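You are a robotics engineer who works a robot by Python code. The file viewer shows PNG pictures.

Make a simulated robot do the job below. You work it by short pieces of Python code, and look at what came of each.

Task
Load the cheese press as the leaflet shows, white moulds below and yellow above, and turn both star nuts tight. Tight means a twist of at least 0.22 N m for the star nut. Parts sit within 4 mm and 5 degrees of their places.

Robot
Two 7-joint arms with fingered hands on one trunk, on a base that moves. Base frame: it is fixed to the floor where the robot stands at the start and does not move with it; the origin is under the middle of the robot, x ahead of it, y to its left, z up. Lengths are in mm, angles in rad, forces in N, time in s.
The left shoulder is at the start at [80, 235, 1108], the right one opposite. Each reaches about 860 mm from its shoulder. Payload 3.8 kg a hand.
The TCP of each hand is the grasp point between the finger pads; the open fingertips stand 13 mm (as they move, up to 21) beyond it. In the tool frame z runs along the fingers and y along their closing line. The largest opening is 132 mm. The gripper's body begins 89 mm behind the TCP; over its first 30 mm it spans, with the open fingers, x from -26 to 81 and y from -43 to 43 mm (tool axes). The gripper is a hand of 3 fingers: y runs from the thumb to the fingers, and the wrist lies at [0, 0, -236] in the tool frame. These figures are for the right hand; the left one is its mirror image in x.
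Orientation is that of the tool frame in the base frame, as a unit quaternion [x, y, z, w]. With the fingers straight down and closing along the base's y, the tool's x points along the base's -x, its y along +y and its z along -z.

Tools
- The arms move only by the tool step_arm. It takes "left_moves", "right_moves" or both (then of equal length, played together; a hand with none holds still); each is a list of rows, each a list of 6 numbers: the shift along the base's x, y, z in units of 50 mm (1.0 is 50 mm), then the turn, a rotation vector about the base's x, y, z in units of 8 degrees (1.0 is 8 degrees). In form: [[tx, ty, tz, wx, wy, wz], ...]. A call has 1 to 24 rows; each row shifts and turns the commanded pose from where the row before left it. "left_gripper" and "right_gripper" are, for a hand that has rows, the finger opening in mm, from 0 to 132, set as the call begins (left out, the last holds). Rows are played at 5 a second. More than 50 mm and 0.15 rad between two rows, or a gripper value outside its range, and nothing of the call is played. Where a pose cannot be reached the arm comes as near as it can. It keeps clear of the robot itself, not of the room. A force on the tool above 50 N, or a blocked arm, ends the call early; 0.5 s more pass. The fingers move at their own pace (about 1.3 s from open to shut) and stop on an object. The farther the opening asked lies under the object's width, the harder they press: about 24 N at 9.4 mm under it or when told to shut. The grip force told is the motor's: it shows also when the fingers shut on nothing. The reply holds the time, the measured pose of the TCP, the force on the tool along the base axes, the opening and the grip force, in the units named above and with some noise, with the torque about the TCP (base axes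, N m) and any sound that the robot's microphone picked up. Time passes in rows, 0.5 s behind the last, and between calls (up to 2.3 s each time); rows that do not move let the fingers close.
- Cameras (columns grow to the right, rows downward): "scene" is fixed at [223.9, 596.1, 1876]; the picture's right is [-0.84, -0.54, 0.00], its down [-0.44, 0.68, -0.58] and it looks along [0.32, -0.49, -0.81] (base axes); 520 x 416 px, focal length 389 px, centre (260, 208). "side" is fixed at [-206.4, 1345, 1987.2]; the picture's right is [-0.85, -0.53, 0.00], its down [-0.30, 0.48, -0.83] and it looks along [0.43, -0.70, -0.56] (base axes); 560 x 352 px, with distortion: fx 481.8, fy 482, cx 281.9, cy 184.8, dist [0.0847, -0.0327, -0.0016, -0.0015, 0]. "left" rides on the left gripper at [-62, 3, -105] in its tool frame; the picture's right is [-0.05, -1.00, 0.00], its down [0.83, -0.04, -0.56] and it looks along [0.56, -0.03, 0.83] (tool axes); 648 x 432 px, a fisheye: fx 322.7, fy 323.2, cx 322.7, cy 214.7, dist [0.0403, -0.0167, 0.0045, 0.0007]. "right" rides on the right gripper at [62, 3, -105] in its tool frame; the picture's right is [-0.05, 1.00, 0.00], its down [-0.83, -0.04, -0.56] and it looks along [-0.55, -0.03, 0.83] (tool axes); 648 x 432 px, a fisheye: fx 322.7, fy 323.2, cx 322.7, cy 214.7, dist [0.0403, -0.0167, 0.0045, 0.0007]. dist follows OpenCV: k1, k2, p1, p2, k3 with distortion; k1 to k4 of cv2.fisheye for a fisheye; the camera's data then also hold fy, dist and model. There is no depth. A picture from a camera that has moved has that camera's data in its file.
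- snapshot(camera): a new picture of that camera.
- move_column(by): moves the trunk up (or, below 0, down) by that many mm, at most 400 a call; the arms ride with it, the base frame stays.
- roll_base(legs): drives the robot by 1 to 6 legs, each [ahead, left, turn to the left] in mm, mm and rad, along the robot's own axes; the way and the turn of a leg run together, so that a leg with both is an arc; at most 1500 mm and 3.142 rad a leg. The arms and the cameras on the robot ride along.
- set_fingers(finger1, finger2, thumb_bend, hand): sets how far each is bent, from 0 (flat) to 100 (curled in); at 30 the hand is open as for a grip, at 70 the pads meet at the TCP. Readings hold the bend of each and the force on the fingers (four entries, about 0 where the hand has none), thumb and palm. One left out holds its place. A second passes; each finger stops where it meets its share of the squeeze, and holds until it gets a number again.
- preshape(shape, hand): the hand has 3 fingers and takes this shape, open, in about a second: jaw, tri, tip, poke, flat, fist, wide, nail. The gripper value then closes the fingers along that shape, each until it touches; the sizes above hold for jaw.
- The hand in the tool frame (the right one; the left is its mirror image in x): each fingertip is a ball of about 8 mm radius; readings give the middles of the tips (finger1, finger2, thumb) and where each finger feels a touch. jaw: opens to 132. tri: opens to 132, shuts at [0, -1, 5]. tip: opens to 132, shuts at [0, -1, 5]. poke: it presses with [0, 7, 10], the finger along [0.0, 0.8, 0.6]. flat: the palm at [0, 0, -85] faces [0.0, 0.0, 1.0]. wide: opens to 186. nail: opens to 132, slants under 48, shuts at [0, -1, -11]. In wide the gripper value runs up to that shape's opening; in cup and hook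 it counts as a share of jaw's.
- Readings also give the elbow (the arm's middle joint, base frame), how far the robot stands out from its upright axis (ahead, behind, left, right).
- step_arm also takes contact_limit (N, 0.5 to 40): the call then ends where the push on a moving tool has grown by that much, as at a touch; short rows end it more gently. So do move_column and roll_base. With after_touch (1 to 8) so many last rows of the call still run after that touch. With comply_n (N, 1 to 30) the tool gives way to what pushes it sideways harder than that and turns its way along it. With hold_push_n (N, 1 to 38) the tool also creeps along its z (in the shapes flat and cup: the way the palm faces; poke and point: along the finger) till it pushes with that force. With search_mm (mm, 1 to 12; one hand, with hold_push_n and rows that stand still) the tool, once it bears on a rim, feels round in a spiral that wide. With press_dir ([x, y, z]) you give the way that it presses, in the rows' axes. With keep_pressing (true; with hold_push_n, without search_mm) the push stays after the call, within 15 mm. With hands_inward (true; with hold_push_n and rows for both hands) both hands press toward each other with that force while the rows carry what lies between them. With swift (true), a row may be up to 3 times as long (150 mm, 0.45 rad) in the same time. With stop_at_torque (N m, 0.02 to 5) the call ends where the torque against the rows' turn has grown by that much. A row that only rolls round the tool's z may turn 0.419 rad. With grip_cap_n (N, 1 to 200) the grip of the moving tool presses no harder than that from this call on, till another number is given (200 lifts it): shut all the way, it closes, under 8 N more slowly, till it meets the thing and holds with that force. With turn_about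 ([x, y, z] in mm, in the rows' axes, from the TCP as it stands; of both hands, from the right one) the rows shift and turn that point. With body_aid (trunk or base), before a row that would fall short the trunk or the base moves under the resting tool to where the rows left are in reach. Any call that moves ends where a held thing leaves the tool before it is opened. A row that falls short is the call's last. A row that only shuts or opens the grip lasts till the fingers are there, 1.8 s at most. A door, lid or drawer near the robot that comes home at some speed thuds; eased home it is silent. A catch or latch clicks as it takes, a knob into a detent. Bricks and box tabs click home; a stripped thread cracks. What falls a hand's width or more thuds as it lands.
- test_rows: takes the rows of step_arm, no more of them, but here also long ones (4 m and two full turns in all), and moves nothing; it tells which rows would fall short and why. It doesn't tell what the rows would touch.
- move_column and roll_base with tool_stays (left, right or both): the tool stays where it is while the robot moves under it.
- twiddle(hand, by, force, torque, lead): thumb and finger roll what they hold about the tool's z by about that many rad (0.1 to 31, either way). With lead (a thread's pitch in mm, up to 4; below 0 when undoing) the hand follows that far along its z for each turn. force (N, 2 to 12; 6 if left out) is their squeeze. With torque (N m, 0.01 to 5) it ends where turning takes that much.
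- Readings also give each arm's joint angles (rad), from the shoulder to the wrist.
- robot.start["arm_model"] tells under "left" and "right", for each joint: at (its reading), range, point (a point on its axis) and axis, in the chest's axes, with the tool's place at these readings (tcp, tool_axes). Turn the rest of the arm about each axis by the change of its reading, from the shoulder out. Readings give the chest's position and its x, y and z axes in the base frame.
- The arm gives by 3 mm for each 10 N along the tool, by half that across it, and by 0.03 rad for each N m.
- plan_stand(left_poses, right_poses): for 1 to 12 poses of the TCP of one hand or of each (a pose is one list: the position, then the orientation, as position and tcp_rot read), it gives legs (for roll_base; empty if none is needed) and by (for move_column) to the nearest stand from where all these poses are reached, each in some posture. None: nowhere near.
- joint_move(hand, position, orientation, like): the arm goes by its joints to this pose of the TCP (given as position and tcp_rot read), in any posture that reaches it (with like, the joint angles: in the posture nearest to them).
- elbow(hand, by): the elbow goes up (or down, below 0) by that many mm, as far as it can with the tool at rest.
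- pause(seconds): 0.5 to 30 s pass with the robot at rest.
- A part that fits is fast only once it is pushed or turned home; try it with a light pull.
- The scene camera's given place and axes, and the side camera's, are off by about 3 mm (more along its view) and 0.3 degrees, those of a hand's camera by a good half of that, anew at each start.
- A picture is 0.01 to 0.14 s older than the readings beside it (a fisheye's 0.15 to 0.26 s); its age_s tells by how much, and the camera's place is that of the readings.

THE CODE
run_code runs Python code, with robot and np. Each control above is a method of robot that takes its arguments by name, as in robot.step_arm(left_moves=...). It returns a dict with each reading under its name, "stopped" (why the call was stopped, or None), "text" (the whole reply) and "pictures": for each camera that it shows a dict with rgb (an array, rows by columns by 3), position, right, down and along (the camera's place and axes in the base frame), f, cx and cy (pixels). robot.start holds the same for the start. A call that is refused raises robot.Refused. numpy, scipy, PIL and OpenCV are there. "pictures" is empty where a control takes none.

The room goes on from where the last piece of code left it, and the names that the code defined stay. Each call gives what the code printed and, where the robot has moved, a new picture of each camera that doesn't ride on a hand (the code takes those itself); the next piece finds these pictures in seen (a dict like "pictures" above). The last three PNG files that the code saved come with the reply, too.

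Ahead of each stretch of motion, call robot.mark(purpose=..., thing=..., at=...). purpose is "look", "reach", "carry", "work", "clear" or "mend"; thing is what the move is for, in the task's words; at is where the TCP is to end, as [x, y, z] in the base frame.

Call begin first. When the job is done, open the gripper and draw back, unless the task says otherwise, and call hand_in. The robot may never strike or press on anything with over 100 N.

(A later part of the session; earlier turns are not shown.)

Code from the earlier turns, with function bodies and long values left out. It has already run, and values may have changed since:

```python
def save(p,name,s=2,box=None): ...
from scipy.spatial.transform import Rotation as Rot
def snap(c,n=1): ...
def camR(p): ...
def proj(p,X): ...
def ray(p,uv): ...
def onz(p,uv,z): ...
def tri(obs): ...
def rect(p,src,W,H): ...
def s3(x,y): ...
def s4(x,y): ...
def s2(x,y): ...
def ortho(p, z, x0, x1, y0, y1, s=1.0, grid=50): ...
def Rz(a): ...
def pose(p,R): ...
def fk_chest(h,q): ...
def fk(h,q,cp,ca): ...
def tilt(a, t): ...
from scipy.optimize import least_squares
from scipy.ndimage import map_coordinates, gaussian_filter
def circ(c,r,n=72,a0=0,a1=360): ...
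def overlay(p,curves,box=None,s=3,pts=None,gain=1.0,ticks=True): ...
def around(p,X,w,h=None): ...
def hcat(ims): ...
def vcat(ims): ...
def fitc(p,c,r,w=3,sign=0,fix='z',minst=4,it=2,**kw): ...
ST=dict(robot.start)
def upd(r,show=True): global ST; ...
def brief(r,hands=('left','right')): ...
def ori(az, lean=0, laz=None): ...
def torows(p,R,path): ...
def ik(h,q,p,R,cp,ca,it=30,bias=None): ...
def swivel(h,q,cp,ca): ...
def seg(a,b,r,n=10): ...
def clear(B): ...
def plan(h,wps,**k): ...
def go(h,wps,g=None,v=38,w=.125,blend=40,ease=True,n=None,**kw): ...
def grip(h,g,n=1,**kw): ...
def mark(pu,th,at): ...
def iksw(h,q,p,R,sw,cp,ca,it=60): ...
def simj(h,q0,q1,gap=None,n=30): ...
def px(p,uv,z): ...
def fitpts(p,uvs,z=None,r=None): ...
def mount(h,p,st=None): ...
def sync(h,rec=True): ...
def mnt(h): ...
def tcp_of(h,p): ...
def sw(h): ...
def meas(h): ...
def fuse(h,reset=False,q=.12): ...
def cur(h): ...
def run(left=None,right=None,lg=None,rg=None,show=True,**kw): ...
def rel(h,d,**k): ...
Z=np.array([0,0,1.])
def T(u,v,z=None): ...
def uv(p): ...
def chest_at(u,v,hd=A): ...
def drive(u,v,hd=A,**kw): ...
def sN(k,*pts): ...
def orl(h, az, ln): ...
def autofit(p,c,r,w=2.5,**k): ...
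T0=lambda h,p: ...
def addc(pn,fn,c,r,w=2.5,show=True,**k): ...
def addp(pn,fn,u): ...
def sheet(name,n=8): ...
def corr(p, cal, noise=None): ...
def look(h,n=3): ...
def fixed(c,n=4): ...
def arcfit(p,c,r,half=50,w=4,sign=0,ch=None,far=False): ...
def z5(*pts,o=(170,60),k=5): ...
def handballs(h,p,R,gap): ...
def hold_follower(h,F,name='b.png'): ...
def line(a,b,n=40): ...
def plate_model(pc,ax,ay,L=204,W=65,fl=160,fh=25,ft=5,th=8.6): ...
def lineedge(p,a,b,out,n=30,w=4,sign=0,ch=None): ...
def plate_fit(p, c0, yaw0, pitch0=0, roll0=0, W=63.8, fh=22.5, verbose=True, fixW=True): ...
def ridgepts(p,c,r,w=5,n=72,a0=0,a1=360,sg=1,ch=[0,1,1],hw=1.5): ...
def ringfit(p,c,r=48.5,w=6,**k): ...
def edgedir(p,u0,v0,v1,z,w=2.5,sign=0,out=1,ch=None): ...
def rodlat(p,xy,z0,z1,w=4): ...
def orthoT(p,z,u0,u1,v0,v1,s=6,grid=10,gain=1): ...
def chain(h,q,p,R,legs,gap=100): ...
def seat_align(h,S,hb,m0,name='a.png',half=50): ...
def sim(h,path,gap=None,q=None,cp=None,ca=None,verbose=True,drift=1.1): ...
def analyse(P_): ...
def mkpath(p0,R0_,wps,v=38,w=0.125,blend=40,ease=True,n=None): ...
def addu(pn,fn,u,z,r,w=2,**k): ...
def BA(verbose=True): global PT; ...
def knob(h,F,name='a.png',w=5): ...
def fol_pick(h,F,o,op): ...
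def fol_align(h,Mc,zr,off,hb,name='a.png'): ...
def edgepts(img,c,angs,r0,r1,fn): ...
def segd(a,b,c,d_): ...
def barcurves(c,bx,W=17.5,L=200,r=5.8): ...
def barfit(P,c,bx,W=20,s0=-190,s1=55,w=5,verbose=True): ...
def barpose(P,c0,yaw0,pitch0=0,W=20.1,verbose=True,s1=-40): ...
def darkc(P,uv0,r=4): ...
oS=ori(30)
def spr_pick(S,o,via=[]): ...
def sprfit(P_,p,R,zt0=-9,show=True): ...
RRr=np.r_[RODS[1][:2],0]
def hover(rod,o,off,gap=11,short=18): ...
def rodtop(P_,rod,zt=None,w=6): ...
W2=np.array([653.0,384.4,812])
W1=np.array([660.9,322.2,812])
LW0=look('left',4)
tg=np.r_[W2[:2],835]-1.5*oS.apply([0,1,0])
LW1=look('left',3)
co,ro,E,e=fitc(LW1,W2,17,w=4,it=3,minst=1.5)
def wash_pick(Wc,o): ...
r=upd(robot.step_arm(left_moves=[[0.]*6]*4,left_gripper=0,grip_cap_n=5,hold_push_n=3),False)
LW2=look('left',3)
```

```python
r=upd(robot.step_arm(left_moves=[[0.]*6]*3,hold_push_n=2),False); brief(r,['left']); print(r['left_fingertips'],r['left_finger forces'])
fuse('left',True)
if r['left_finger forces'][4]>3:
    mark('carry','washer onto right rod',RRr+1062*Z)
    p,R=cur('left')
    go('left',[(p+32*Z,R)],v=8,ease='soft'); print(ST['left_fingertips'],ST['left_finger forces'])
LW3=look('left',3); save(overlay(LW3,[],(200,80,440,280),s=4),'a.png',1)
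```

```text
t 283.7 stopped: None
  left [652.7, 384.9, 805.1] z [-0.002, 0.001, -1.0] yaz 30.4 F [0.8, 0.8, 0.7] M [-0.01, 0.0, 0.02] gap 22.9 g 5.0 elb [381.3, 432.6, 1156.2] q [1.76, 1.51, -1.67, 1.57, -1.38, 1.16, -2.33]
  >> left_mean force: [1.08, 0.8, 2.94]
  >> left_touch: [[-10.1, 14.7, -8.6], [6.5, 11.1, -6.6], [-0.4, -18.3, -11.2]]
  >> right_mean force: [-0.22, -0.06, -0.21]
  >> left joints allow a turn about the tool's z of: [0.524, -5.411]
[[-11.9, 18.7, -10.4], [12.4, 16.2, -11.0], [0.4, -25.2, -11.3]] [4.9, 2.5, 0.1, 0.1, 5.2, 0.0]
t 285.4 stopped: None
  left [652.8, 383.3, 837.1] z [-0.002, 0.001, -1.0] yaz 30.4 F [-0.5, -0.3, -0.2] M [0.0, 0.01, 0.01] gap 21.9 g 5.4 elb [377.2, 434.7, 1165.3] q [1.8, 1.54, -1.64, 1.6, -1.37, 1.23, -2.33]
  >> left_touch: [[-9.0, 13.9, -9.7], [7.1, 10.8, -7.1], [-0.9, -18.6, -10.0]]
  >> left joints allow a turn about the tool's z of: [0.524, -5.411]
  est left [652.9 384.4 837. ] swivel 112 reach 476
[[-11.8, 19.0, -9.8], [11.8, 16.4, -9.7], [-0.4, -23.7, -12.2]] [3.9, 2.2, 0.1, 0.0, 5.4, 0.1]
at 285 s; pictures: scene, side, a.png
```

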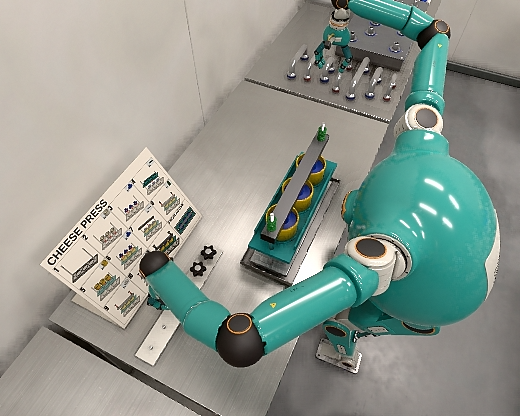

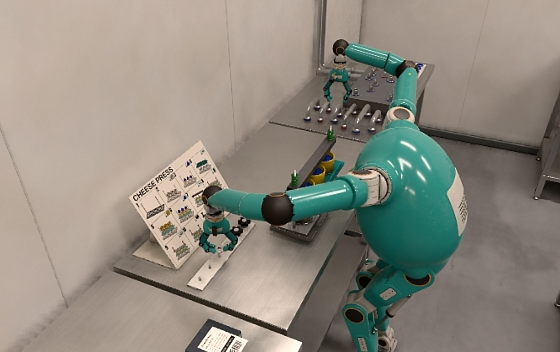

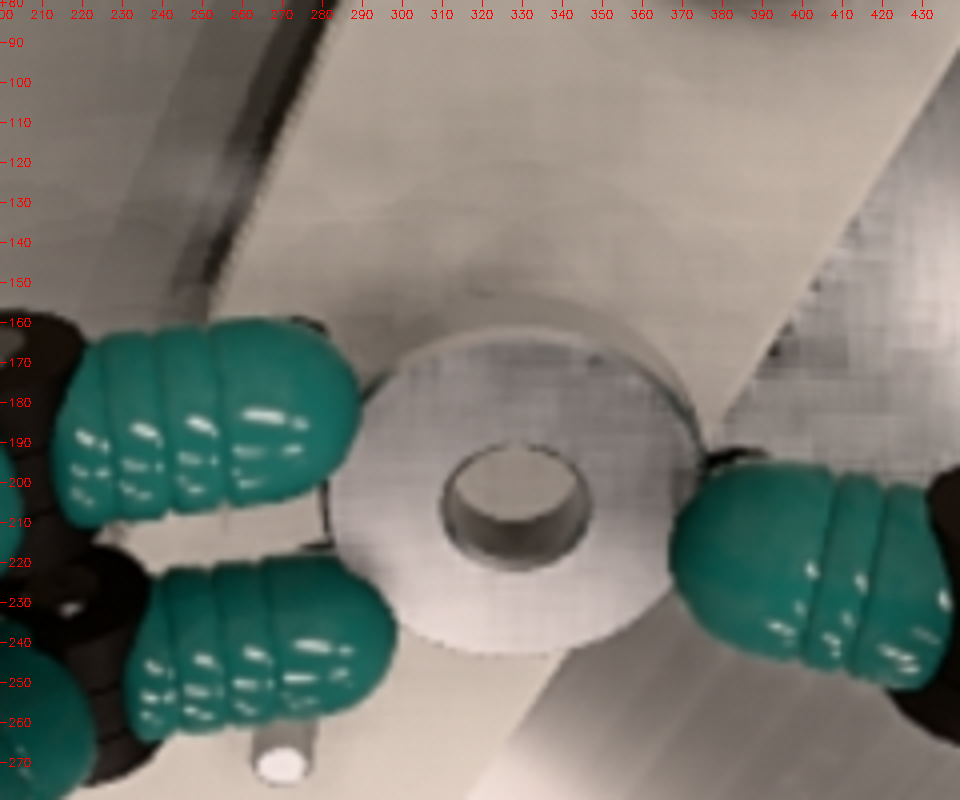

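```python
def ringpts(c,n,r,a0,a1,ex,N=40):
    e1=ex-n*(ex@n); e1/=np.linalg.norm(e1); e2=np.cross(n,e1); a=np.radians(np.linspace(a0,a1,N))
    return c+r*(np.cos(a)[:,None]*e1+np.sin(a)[:,None]*e2)
def curveedge(P,C,C2,w,sign=0):
    uv0=proj(P,C); tg=np.gradient(uv0,axis=0); tg/=np.linalg.norm(tg,axis=1)[:,None]; nr=np.stack([tg[:,1],-tg[:,0]],1); nr*=np.sign(np.sum(nr*(proj(P,C2)-uv0),1))[:,None]
    I=P.get('flt',P['rgb'].astype(float)); ts=np.arange(-w-1,w+1.01,.1); out=[]
    for q_,nn in zip(uv0,nr):
        pp=q_+ts[:,None]*nn; pr=np.stack([map_coordinates(I[...,k],[pp[:,1],pp[:,0]],order=1) for k in range(3)],1)
        g=pr[10:]-pr[:-10]; g=np.linalg.norm(g,axis=1) if sign==0 else sign*g.mean(1); k=np.argmax(g)
        if 0<k<len(g)-1 and g[k]>3: out.append(q_+ts[5:-5][k]*nn)
    return np.array(out)
def washfit(P,p,R,x0=(0,-3,-8,0,0),w0=6,hole_bottom=True,verbose=True):
    ex=R.apply([1,0,0]); x=np.array(x0,float)
    arcs=[(17,0,-45,45),(17,0,130,230),(6.7,0,0,355),(17,6,135,225)]+([(6.7,6,-50,50)] if hole_bottom else [])
    def fr(x):
        n=R.apply(Rot.from_rotvec(np.radians([x[3],x[4],0])).apply([0,0,1])); return p+R.apply(x[:3]),n
    for w in (w0,3,2):
        c,n=fr(x); D=[curveedge(P,ringpts(c+t*n,n,r,a0,a1,ex),ringpts(c+t*n,n,r+.5,a0,a1,ex),w) for r,t,a0,a1 in arcs]
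        def res(x):
            c,n=fr(x); o=[]
            for (r,t,a0,a1),E in zip(arcs,D):
                if len(E)==0: continue
                d_=ray(P,E); k=((c+t*n-P['position'])@n)/(d_@n); o+=list(np.linalg.norm(P['position']+d_*k[:,None]-(c+t*n),axis=1)-r)
            return np.array(o)
        o_=least_squares(res,x,loss='cauchy',f_scale=.15); x=o_.x
    c,n=fr(x)
    if verbose: print('washer',x.round(2),'res %.2f'%np.median(np.abs(o_.fun)))
    return x,c,n,[ringpts(c+t*n,n,r,a0,a1,ex) for r,t,a0,a1 in arcs],np.vstack([E for E in D if len(E)])
p,R=cur('left')
xw,cw,nw,cv,E=washfit(LW3,p,R)
i1=overlay(LW3,cv,(270,140,390,260),s=7)
p2=p-np.array([-1.9,-1.2,32.4]); x2_,_,_,cv2_,E=washfit(LW2,p2,R,x0=(0,-3,-9,0,0),hole_bottom=False)
save(hcat([i1,overlay(LW2,cv2_,(270,140,390,260),s=7)]),'a.png',1)
```

```text
washer [ -4.5  -2.1 -16.4  -1.2 -10.8] res 0.30
washer [ -0.4  -2.7 -12.3  -0.3  -1.4] res 0.15
at 285 s; pictures: a.png
```

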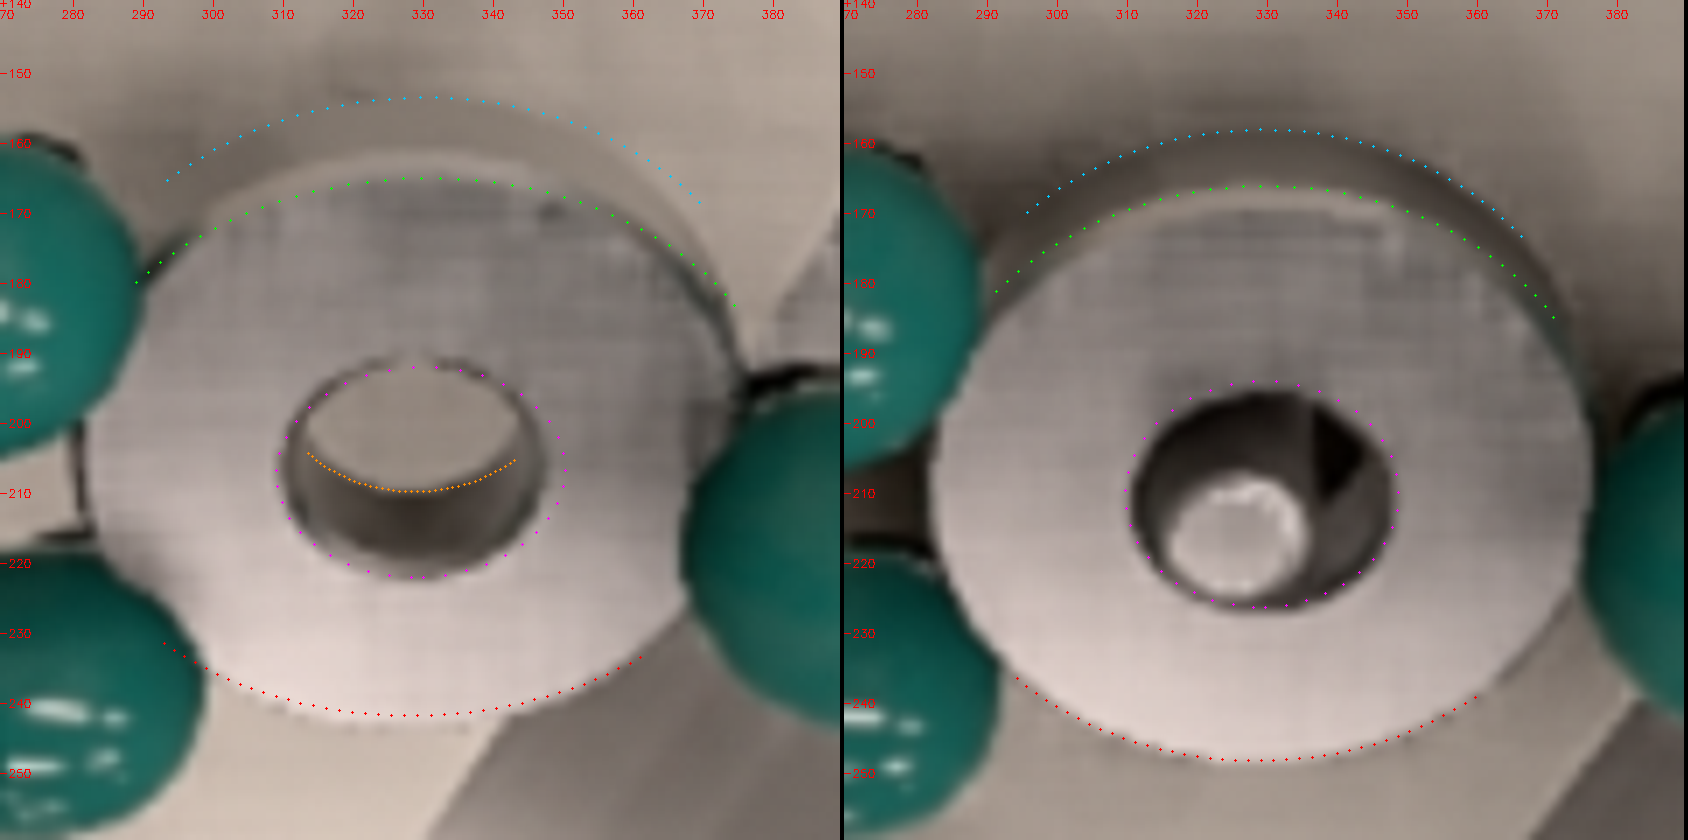

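```python
RT=1089.5
RRr=np.array([543.2,-230.3,0]); RRl=np.array([499.6,126.3,0])
offW=np.array([-0.2,-2.5,-2.3])
hv=hover(RRr,oS,offW,gap=10,short=21)
p,R=cur('left')
pa=plan('left',[(p+np.array([0,-10,60]),R),(T(650,190,1040),None),(T(615,-30,1120),None),(hv+np.array([6,40,14]),None),(hv,oS)],v=40,blend=50,ease='soft'); print(len(pa))
sim('left',pa,gap=35)
```

```text
23
left rows 23 err 0.0 hand {'rodL': 66, 'rodR': 15, 'leaf': 77} arm {'rodL': 117, 'rodR': 204, 'leaf': 196} elbow [ 514.   85. 1293.] swivel 110 reach 420-502 q [2.54, 0.36, -1.25, 1.46, -1.03, 1.66, -1.03]
at 285 s; pictures: none, as the robot has not moved
```

```python
run(left=pa); print(ST['left_fingertips'],ST['left_finger forces'])
LW4=look('left',5); p,R=cur('left')
cw=p+R.apply([-0.2,-2.5,-8.3])
save(overlay(LW4,[circ(cw,17.5),circ(cw,6.8),circ(cw-6*Z,6.7),circ(RRr+RT*Z,4)],(260,90,400,260),s=6),'a.png',1)
```

```text
t 290.5 stopped: None
  left [534.4, -211.1, 1096.9] z [0.001, -0.005, -1.0] yaz 29.8 F [-0.7, -0.9, 0.0] M [0.02, 0.0, -0.01] gap 21.9 g 5.3 elb [498.5, 84.1, 1315.6] q [2.63, 0.39, -1.38, 1.46, -0.93, 1.57, -1.09]
  >> left_touch: [[-9.0, 13.3, -9.5], [6.5, 10.5, -7.8], [0.2, -18.4, -9.9]]
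  >> left joints allow a turn about the tool's z of: [2.094, -4.363]
  est left [ 534.5 -211.  1097.1] swivel 118 reach 501
[[-12.2, 19.5, -11.3], [11.3, 15.9, -11.2], [-0.4, -23.7, -12.2]] [4.4, 1.4, 0.1, 0.1, 5.4, 0.1]
at 290 s; pictures: scene, side, a.png
```

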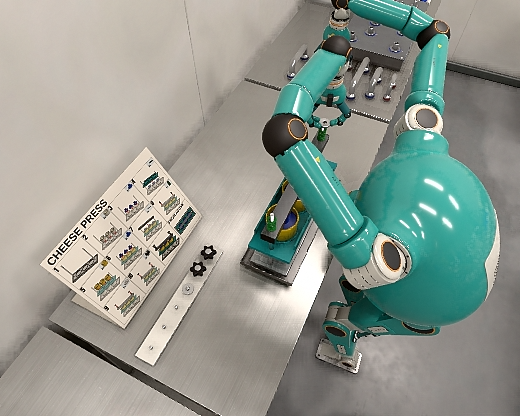

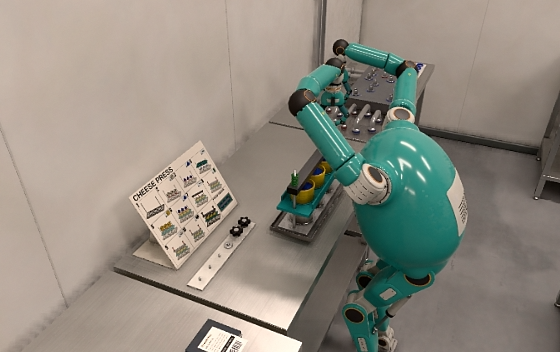

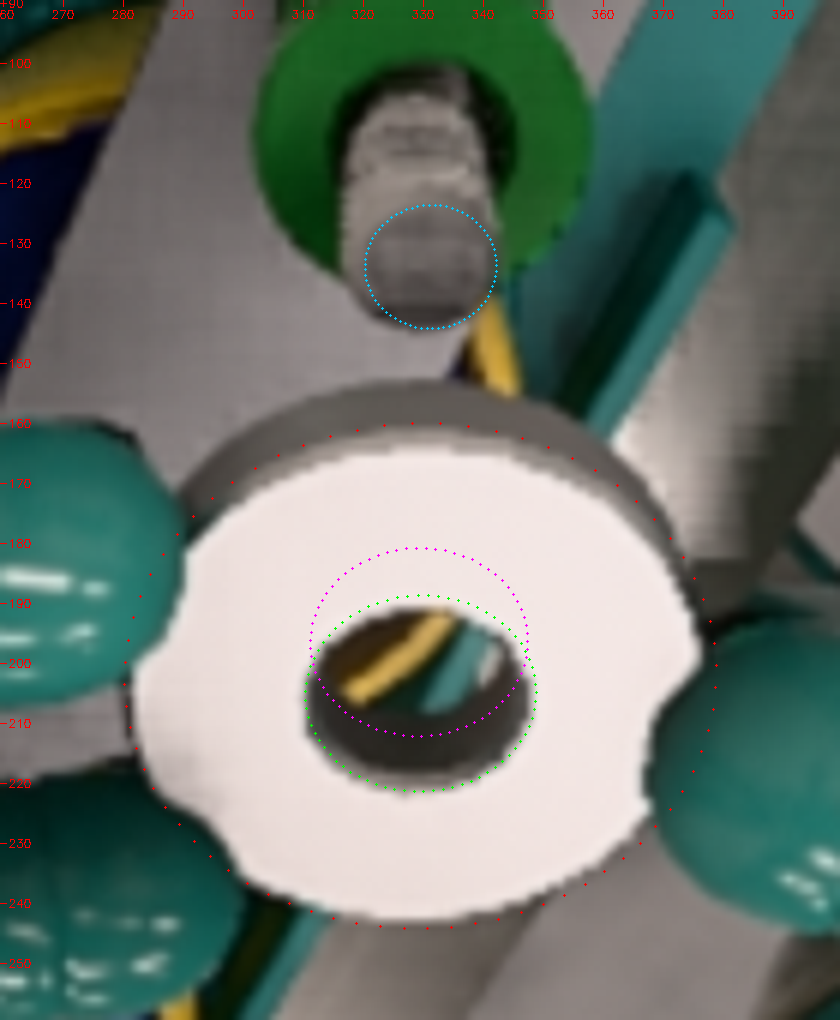

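```python
cR=np.ravel(onz(LW4,(329.2,133.2),RT)); ch_=np.ravel(onz(LW4,(329.2,205.6),p[2]+8.3))-0.6*R.apply([1,0,0])
dW=np.r_[(cR-ch_)[:2],0]; print(cR,R.inv().apply(dW))
go('left',[(p+dW-5*Z,R)],v=9,ease='soft',show=False)
p,R=cur('left')
r=go('left',[(np.r_[p[:2],1056],R)],v=3,ease=False,contact_limit=1.8)
print(ST['left_fingertips'],ST['left_finger forces'])
LW5=look('left',3); save(overlay(LW5,[],(240,120,420,320),s=4),'a.png',1)
```

```text
[ 544.1 -230.2 1089.5] [-20.6   1.    0. ]
t 293.1 stopped: stopped in row 4 (left hand): the force on the tool changed by as much as was asked; the commanded pose now lies on the row's line, as far along as the tool got
  left [546.8, -227.0, 1085.4] z [-0.001, -0.006, -1.0] yaz 29.8 F [0.1, 0.0, 0.3] M [0.03, -0.02, 0.04] gap 21.9 g 5.4 elb [500.1, 69.8, 1302.3] q [2.62, 0.33, -1.39, 1.39, -0.96, 1.56, -1.12]
  >> left_touch: [[-9.8, 14.3, -10.4], [7.1, 10.9, -7.0], [-0.1, -17.1, -10.6]]
  >> left joints allow a turn about the tool's z of: [1.92, -4.363]
  >> stopped in row 4 (left hand): the force on the tool changed by as much as was asked; the commanded pose now lies on the row's line, as far along as the tool got
  est left [ 546.2 -227.  1085.7] swivel 118 reach 514
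[[-12.2, 19.5, -11.3], [11.3, 15.9, -11.2], [-0.4, -23.7, -12.2]] [4.1, 2.2, 0.0, 0.0, 5.5, 0.0]
at 293 s; pictures: scene, side, a.png
```

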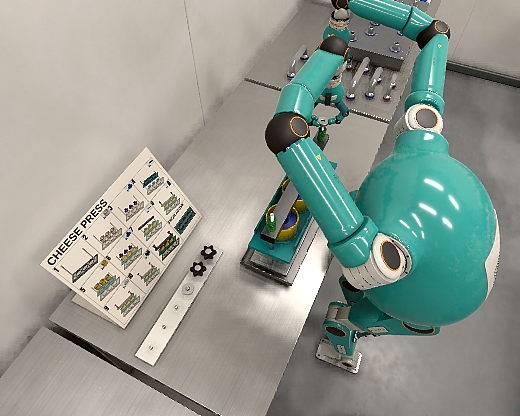

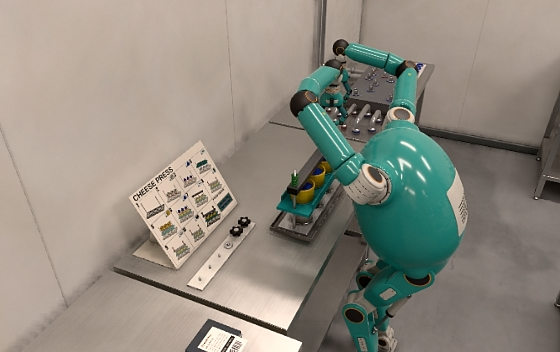

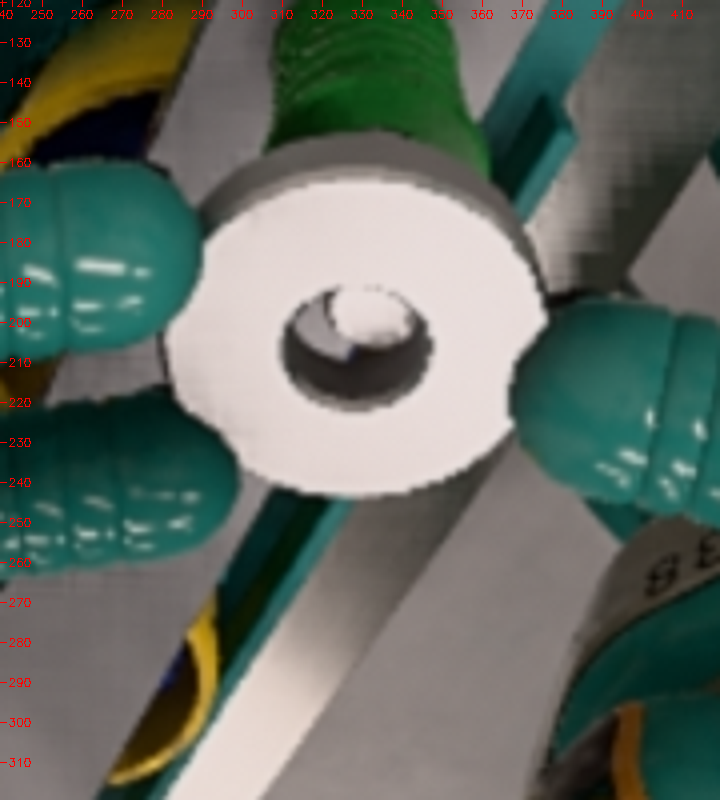

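```python
p,R=cur('left')
tg=p+R.apply([0,-1.3,0])
r=go('left',[(tg,R),(np.r_[tg[:2],1056],R)],v=3.5,blend=0.2,ease=False,contact_limit=1.8)
print(ST['left_fingertips'],ST['left_finger forces'])
LW5=look('left',3); save(overlay(LW5,[],(240,120,420,320),s=4),'a.png',1)
```

```text
t 295.5 stopped: stopped in row 9 (left hand): the force on the tool changed by as much as was asked; the commanded pose now lies on the row's line, as far along as the tool got
  left [545.5, -228.8, 1059.9] z [0.003, -0.006, -1.0] yaz 29.8 F [0.5, -0.5, -0.8] M [0.01, -0.01, -0.02] gap 22.0 g 5.0 elb [510.9, 71.0, 1300.1] q [2.58, 0.33, -1.4, 1.44, -0.99, 1.52, -1.09]
  >> left_touch: [[-9.9, 14.4, -11.6], [7.1, 11.5, -7.7], [-0.4, -18.0, -11.0]]
  >> left joints allow a turn about the tool's z of: [2.094, -4.363]
  >> stopped in row 9 (left hand): the force on the tool changed by as much as was asked; the commanded pose now lies on the row's line, as far along as the tool got
  est left [ 545.3 -228.8 1060.3] swivel 118 reach 505
[[-12.2, 19.5, -11.3], [11.6, 15.4, -10.9], [-0.4, -23.7, -12.2]] [4.7, 2.5, 0.1, 0.0, 5.5, 0.0]
at 295 s; pictures: scene, side, a.png
```

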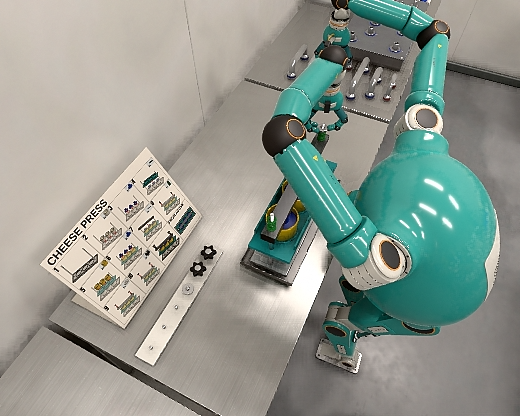

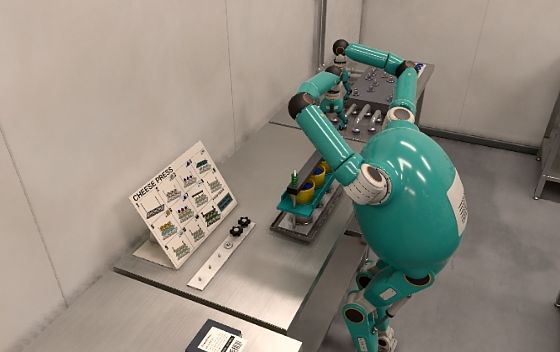

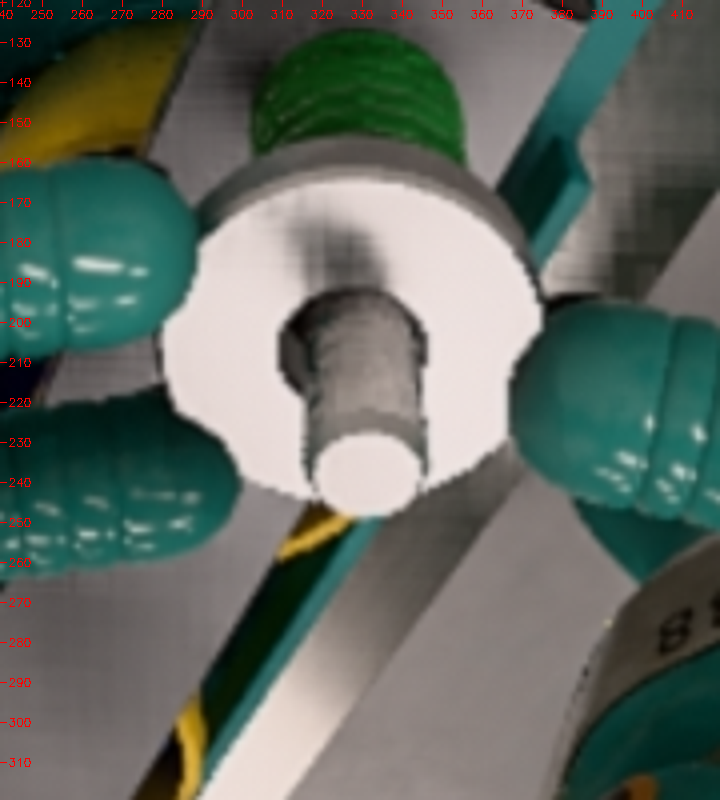

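```python
p,R=cur('left')
mark('clear','washer on right rod',np.r_[p[:2],1110])
grip('left',45,n=2); fuse('left'); print(ST['left_fingertips'])
LW6=look('left',2); save(overlay(LW6,[],(220,120,440,320),s=3),'a.png',1)
p,R=cur('left')
tg=np.r_[W1[:2],830]+0.5*oS.apply([0,1,0])
pa=plan('left',[(p+62*Z,R),(T(610,-70,1120),None),(T(680,170,960),None),(tg+35*Z,oS),(tg,oS)],v=46,blend=35,ease='soft'); print(len(pa))
print(np.round([a[0]-p for a in pa[:4]],1)); print(np.round([a[0]-tg for a in pa[-7:]],1))
sim('left',pa,gap=46)
```

```text
t 296.9 stopped: None
  left [545.6, -228.8, 1059.8] z [0.001, -0.005, -1.0] yaz 29.8 F [-0.4, -0.1, -0.8] M [0.01, -0.02, 0.0] gap 42.7 g 0.0 elb [510.9, 71.0, 1300.1] q [2.58, 0.33, -1.4, 1.44, -0.99, 1.52, -1.09]
  >> left_mean force: [-0.12, 0.0, 0.49]
  >> right_mean force: [-0.08, 0.15, 0.06]
  >> left joints allow a turn about the tool's z of: [2.094, -4.363]
[[-12.0, 30.2, -10.3], [12.0, 30.1, -10.2], [-0.1, -31.1, -11.5]]
20
[[ 0.   0.  24.9]
 [ 3.5 11.8 57.6]
 [15.  51.1 61.5]
 [27.7 94.5 61.1]]
[[ -6.5 -65.2 120.6]
 [ -3.6 -37.3  85.5]
 [ -1.  -10.5  49.2]
 [ -0.   -0.1  21. ]
 [  0.    0.    5.2]
 [  0.    0.    0.7]
 [  0.    0.    0. ]]
left rows 20 err 0.0 hand {'rodL': 71, 'rodR': 15, 'leaf': 59} arm {'rodL': 125, 'rodR': 191, 'leaf': 181} elbow [ 393.  429. 1144.] swivel 106 reach 419-522 q [1.69, 1.47, -1.45, 1.69, -1.46, 1.3, -2.14]
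at 297 s; pictures: scene, side, a.png
```

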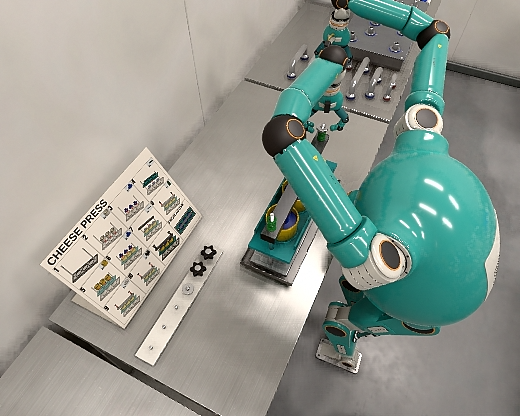

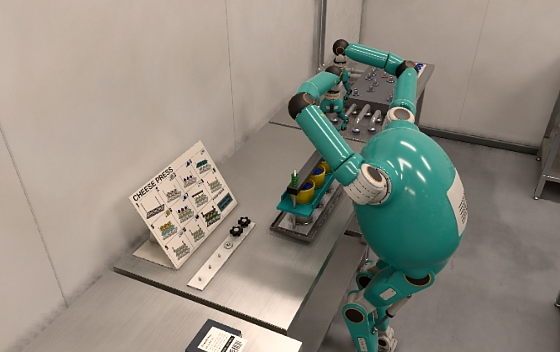

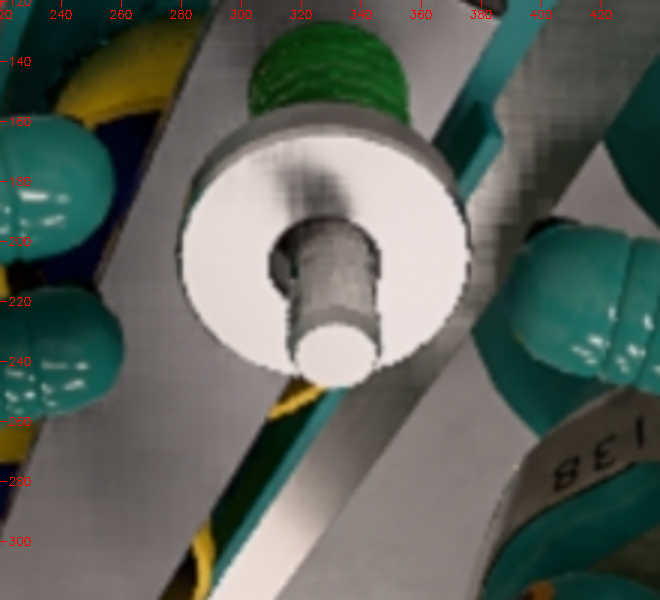

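```python
mark('reach','second washer',np.r_[W1[:2],806])
run(left=pa,lg=44)
LW7=look('left',4)
co,ro,E,e=fitc(LW7,np.r_[W1[:2],814],17.3,w=5,it=3,minst=1.5); ci,ri,E2,e2=fitc(LW7,co,6.7,w=4,it=2,sign=1); print(co,ro,ci,ri,W1)
save(overlay(LW7,[circ(co,ro),circ(ci,ri)],(200,0,460,280),s=3),'a.png',1)
```

```text
t 301.2 stopped: None
  left [659.5, 323.0, 830.7] z [0.0, 0.004, -1.0] yaz 29.7 F [0.0, 0.3, -0.2] M [0.0, 0.0, 0.01] gap 42.8 g 0.1 elb [396.3, 424.2, 1156.9] q [1.81, 1.47, -1.6, 1.7, -1.43, 1.25, -2.14]
  >> left joints allow a turn about the tool's z of: [0.873, -5.061]
  est left [660.7 322.5 830.5] swivel 110 reach 454
[661.1 322.6 814. ] 16.787813532650347 [660.7 323.1 814. ] 6.669742555004072 [660.6 321.6 812. ]
at 301 s; pictures: scene, side, a.png
```

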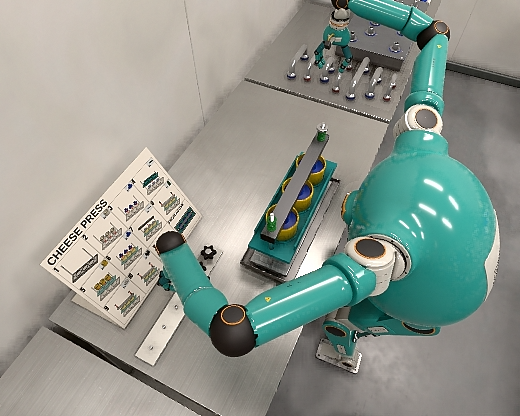

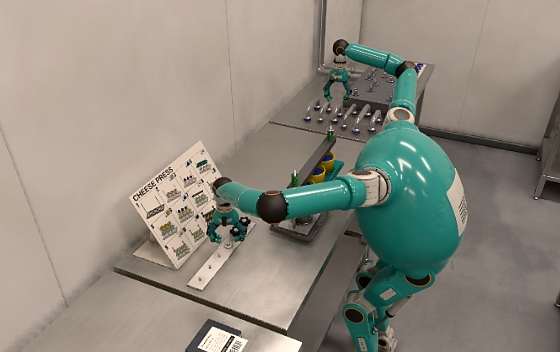

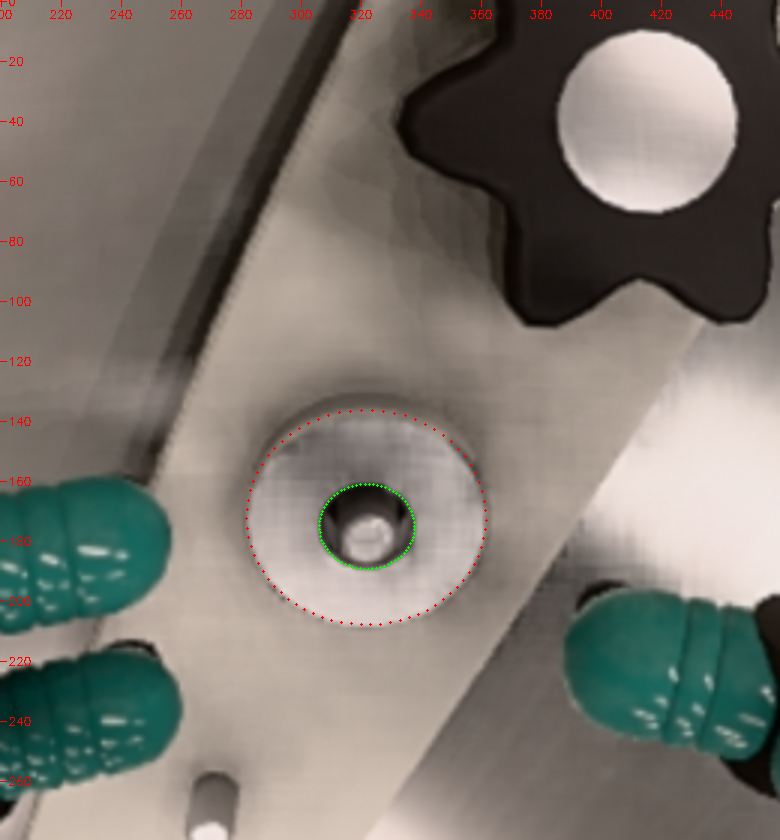

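```python
Wc=np.r_[(co[:2]+ci[:2])/2,0]+1.5*oS.apply([0,1,0])
r=wash_pick(Wc,oS)
r=upd(robot.step_arm(left_moves=[[0.]*6]*8,left_gripper=0,grip_cap_n=5,hold_push_n=3),False); brief(r,['left']); print(r['left_fingertips'],r['left_finger forces'])
fuse('left',True)
if r['left_finger forces'][4]>3:
    mark('carry','washer onto left rod',RRl+1061*Z)
    p,R=cur('left')
    go('left',[(p+40*Z,R)],v=9,ease='soft'); print(ST['left_fingertips'],ST['left_finger forces'])
LW8=look('left',3); save(overlay(LW8,[],(200,0,480,280),s=3),'a.png',1)
```

```text
t 303.6 stopped: None
  left [661.6, 323.8, 806.0] z [0.003, 0.005, -1.0] yaz 29.7 F [0.2, 1.2, 3.5] M [0.04, -0.09, 0.06] gap 42.8 g 0.0 elb [403.5, 426.1, 1151.9] q [1.8, 1.45, -1.66, 1.68, -1.44, 1.18, -2.14]
  >> left_mean force: [0.37, 0.19, 0.85]
  >> left_touch: [[-13.8, 26.3, -1.7], [10.4, 25.7, -2.1], -]
  >> right_mean force: [-0.42, -0.24, 0.08]
  >> left joints allow a turn about the tool's z of: [0.873, -5.061]
[[-11.8, 29.9, -10.3], [11.8, 30.1, -10.9], [-0.1, -31.1, -11.5]]
t 305.7 stopped: None
  left [661.8, 323.5, 804.5] z [0.0, 0.004, -1.0] yaz 29.7 F [-1.2, -0.5, 3.1] M [-0.01, -0.01, -0.03] gap 23.9 g 5.5 elb [403.5, 426.1, 1151.9] q [1.8, 1.45, -1.66, 1.68, -1.44, 1.18, -2.14]
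  >> left_mean force: [0.2, -0.01, 2.95]
  >> left_touch: [[-11.0, 14.9, -8.0], [7.1, 12.6, -7.8], [0.6, -16.6, -10.1]]
  >> right_mean force: [0.04, -0.08, -0.03]
  >> left joints allow a turn about the tool's z of: [0.873, -5.061]
[[-12.1, 19.7, -11.0], [11.8, 17.3, -10.6], [-0.3, -23.2, -11.6]] [5.0, 1.5, 0.1, 0.0, 5.7, 0.0]
t 307.4 stopped: None
  left [662.3, 323.4, 844.0] z [0.0, 0.004, -1.0] yaz 29.7 F [-0.3, 0.0, -0.5] M [0.01, -0.02, -0.04] gap 23.6 g 4.2 elb [394.6, 423.0, 1165.8] q [1.86, 1.48, -1.62, 1.7, -1.4, 1.27, -2.15]
  >> left_touch: [[-11.4, 14.0, -10.8], [7.4, 10.5, -8.4], [-1.1, -15.7, -10.9]]
  >> left joints allow a turn about the tool's z of: [0.873, -5.061]
  est left [661.9 323.6 844. ] swivel 109 reach 454
[[-12.1, 19.7, -11.0], [11.8, 17.3, -10.6], [-0.3, -23.2, -11.6]] [3.2, 1.4, 0.0, 0.0, 4.3, 0.1]
at 307 s; pictures: scene, side, a.png
```

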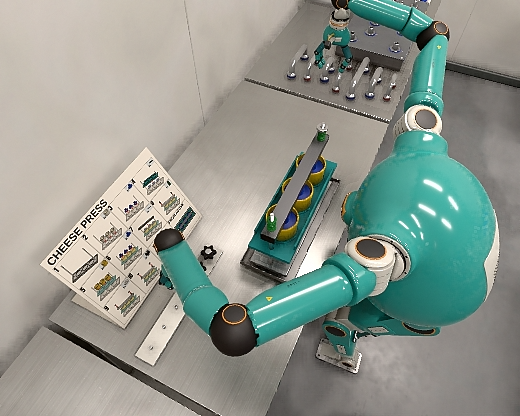

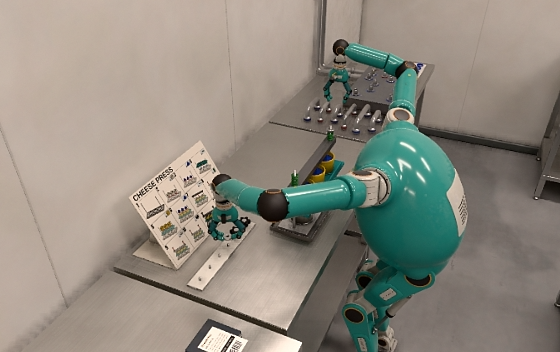

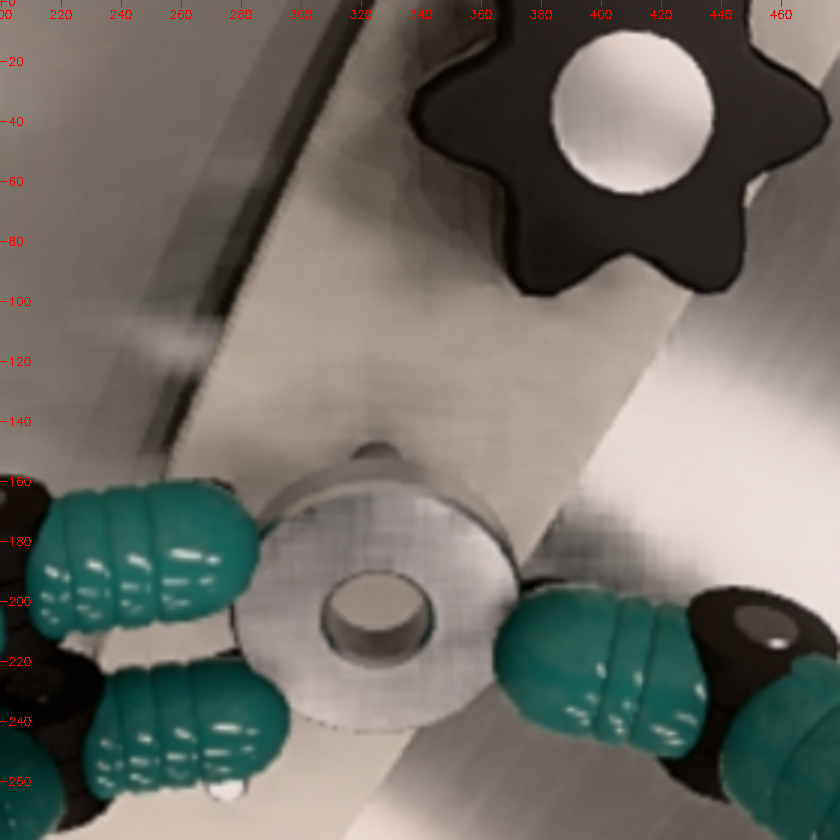

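```python
offW=np.array([-0.2,-1.3,-2.3])
hv=hover(RRl,oS,offW,gap=9,short=21)
p,R=cur('left')
pa=plan('left',[(p+np.array([-3,-5,60]),R),(T(580,170,1075),None),(hv+np.array([6,32,12]),None),(hv,oS)],v=38,blend=45,ease='soft'); print(len(pa))
print(np.round([a[0]-hv for a in pa[-7:]],1))
sim('left',pa,gap=35)
run(left=pa); print(ST['left_fingertips'],ST['left_finger forces'])
LW9=look('left',5); p,R=cur('left')
cw=p+R.apply([-0.2,-1.3,-8.3])
save(overlay(LW9,[circ(cw,17.5),circ(cw,6.8),circ(RRl+RT*Z,4)],(270,95,385,255),s=7),'a.png',1)
```

```text
14
[[ 58.7  86.5 -21.7]
 [ 35.8  63.5  -4.8]
 [ 12.2  37.8   8. ]
 [  3.   16.1   6. ]
 [  0.7   4.    1.5]
 [  0.1   0.5   0.2]
 [  0.    0.    0. ]]
left rows 14 err 0.0 hand {'rodL': 14, 'rodR': 319, 'leaf': 80} arm {'rodL': 187, 'rodR': 410, 'leaf': 198} elbow [ 363.  406. 1261.] swivel 96 reach 325-452 q [2.44, 1.53, -1.28, 2.24, -0.87, 1.75, -1.42]
t 310.7 stopped: None
  left [490.0, 146.2, 1096.5] z [0.0, -0.007, -1.0] yaz 30.0 F [-0.2, 0.7, -0.9] M [0.02, 0.0, 0.01] gap 22.5 g 3.0 elb [360.1, 406.7, 1261.5] q [2.47, 1.54, -1.31, 2.24, -0.87, 1.74, -1.44]
  >> left_touch: [[-11.0, 14.0, -11.4], [7.5, 10.9, -8.0], [-1.0, -17.1, -9.4]]
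  >> left joints allow a turn about the tool's z of: [1.571, -4.538]
  est left [ 490.   145.5 1096.3] swivel 96 reach 325
[[-12.1, 19.7, -11.0], [12.1, 15.7, -11.1], [-1.1, -22.8, -11.3]] [3.2, 1.2, 0.1, 0.1, 4.2, 0.0]
at 311 s; pictures: scene, side, a.png
```

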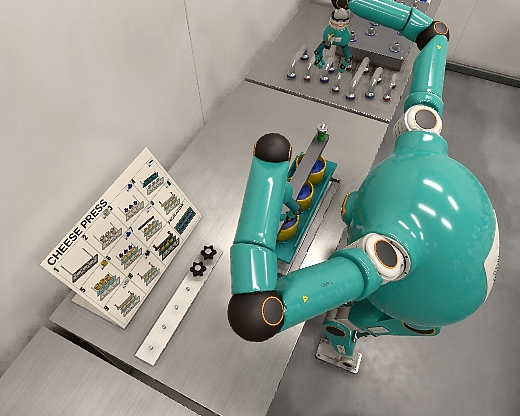

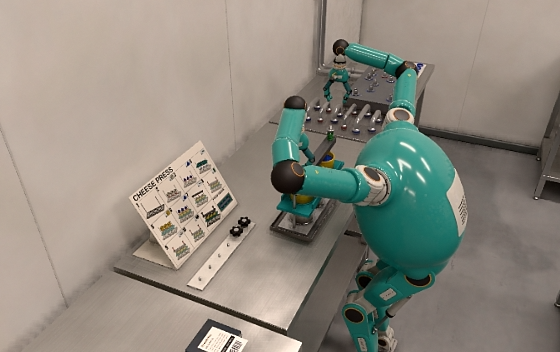

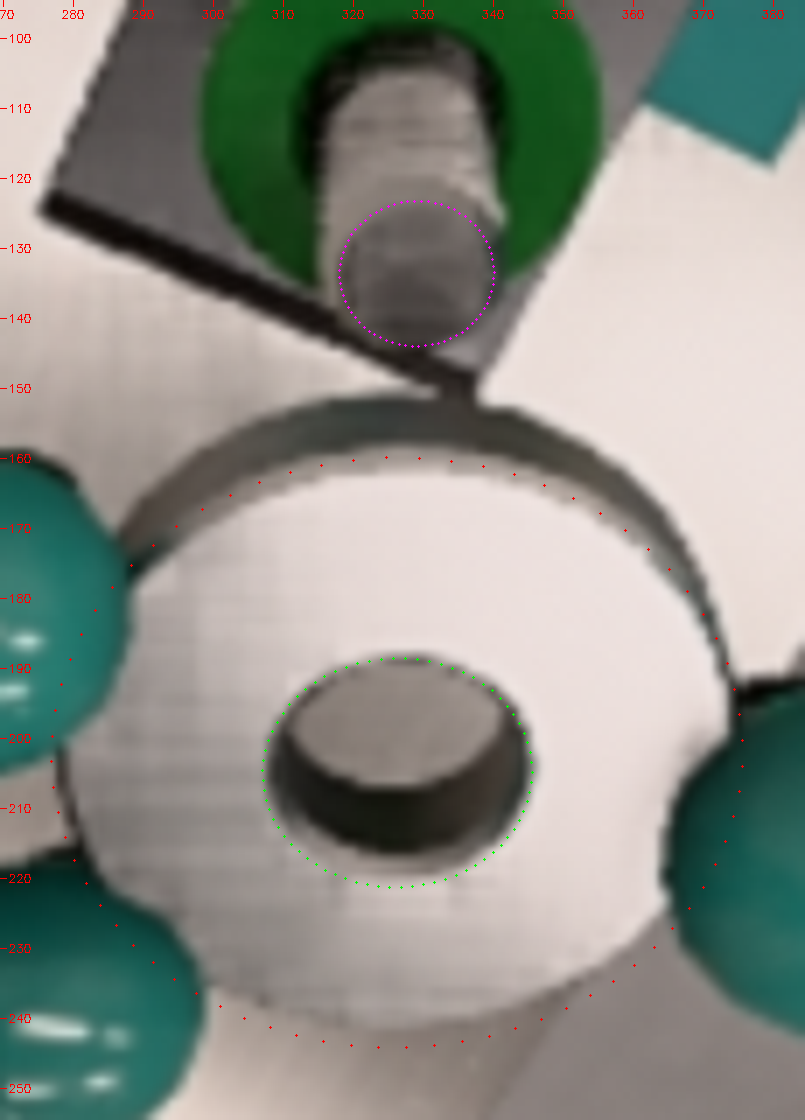

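```python
cR=np.ravel(onz(LW9,(329,133.6),RT)); ch_=np.ravel(onz(LW9,(326.3,203.6),p[2]+8.0))-0.6*R.apply([1,0,0])
dW=np.r_[(cR-ch_)[:2],0]; print(cR,R.inv().apply(dW))
go('left',[(p+dW-5.5*Z,R)],v=9,ease='soft',show=True)
LW10=look('left',4); p,R=cur('left')
save(overlay(LW10,[circ(np.r_[(ch_+dW)[:2],RT],4)],(295,170,360,230),s=12),'a.png',1)
```

```text
[ 499.6  126.3 1089.5] [-20.1   0.    0.1]
t 312.0 stopped: None
  left [499.5, 129.1, 1089.6] z [0.0, -0.007, -1.0] yaz 30.0 F [0.8, 0.1, -1.1] M [-0.01, 0.03, 0.03] gap 22.4 g 3.7 elb [375.8, 393.9, 1263.6] q [2.45, 1.48, -1.32, 2.22, -0.89, 1.71, -1.4]
  >> left_touch: [[-11.4, 14.6, -11.8], [7.3, 10.5, -9.9], [-0.7, -16.3, -9.6]]
  >> left joints allow a turn about the tool's z of: [1.745, -4.538]
  est left [ 500.2  128.3 1090.7] swivel 98 reach 328
at 312 s; pictures: scene, side, a.png
```

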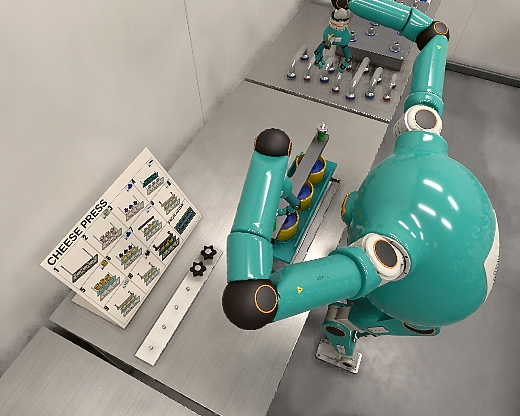

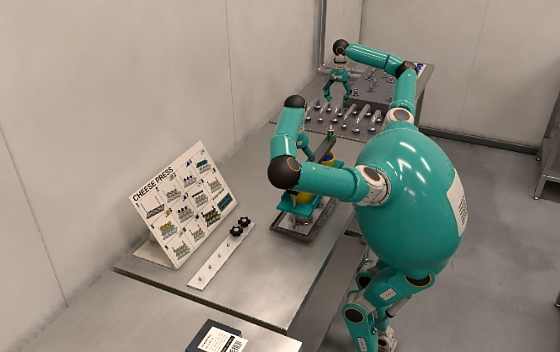

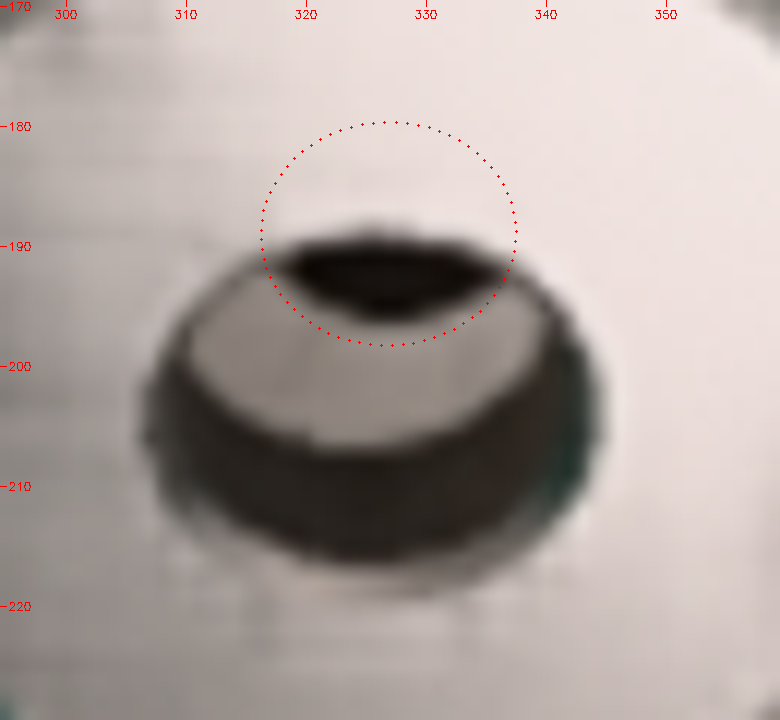

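```python
p,R=cur('left')
tg=p+R.apply([-0.6,-0.6,0])
r=go('left',[(tg-1*Z,R),(np.r_[tg[:2],1056],R)],v=3.5,blend=0.2,ease=False,contact_limit=1.8)
print(ST['left_fingertips'],ST['left_finger forces'])
LW11=look('left',3); save(overlay(LW11,[],(240,120,420,320),s=4),'a.png',1)
```

```text
t 313.2 stopped: stopped in row 3 (left hand): the force on the tool changed by as much as was asked; the commanded pose now lies on the row's line, as far along as the tool got
  left [500.0, 127.6, 1085.8] z [0.0, -0.007, -1.0] yaz 30.0 F [0.2, -0.1, 0.0] M [0.01, -0.03, 0.01] gap 22.5 g 4.5 elb [379.8, 395.8, 1265.1] q [2.44, 1.48, -1.32, 2.23, -0.9, 1.7, -1.39]
  >> left_touch: [[-11.0, 13.7, -10.6], [6.4, 11.9, -9.5], [-1.1, -15.7, -9.6]]
  >> left joints allow a turn about the tool's z of: [1.745, -4.538]
  >> stopped in row 3 (left hand): the force on the tool changed by as much as was asked; the commanded pose now lies on the row's line, as far along as the tool got
  est left [ 500.2  126.9 1086.2] swivel 98 reach 326
[[-12.1, 19.7, -11.0], [12.1, 16.0, -9.3], [0.0, -23.3, -11.8]] [3.4, 1.3, 0.0, 0.0, 4.3, 0.0]
at 313 s; pictures: scene, side, a.png
```

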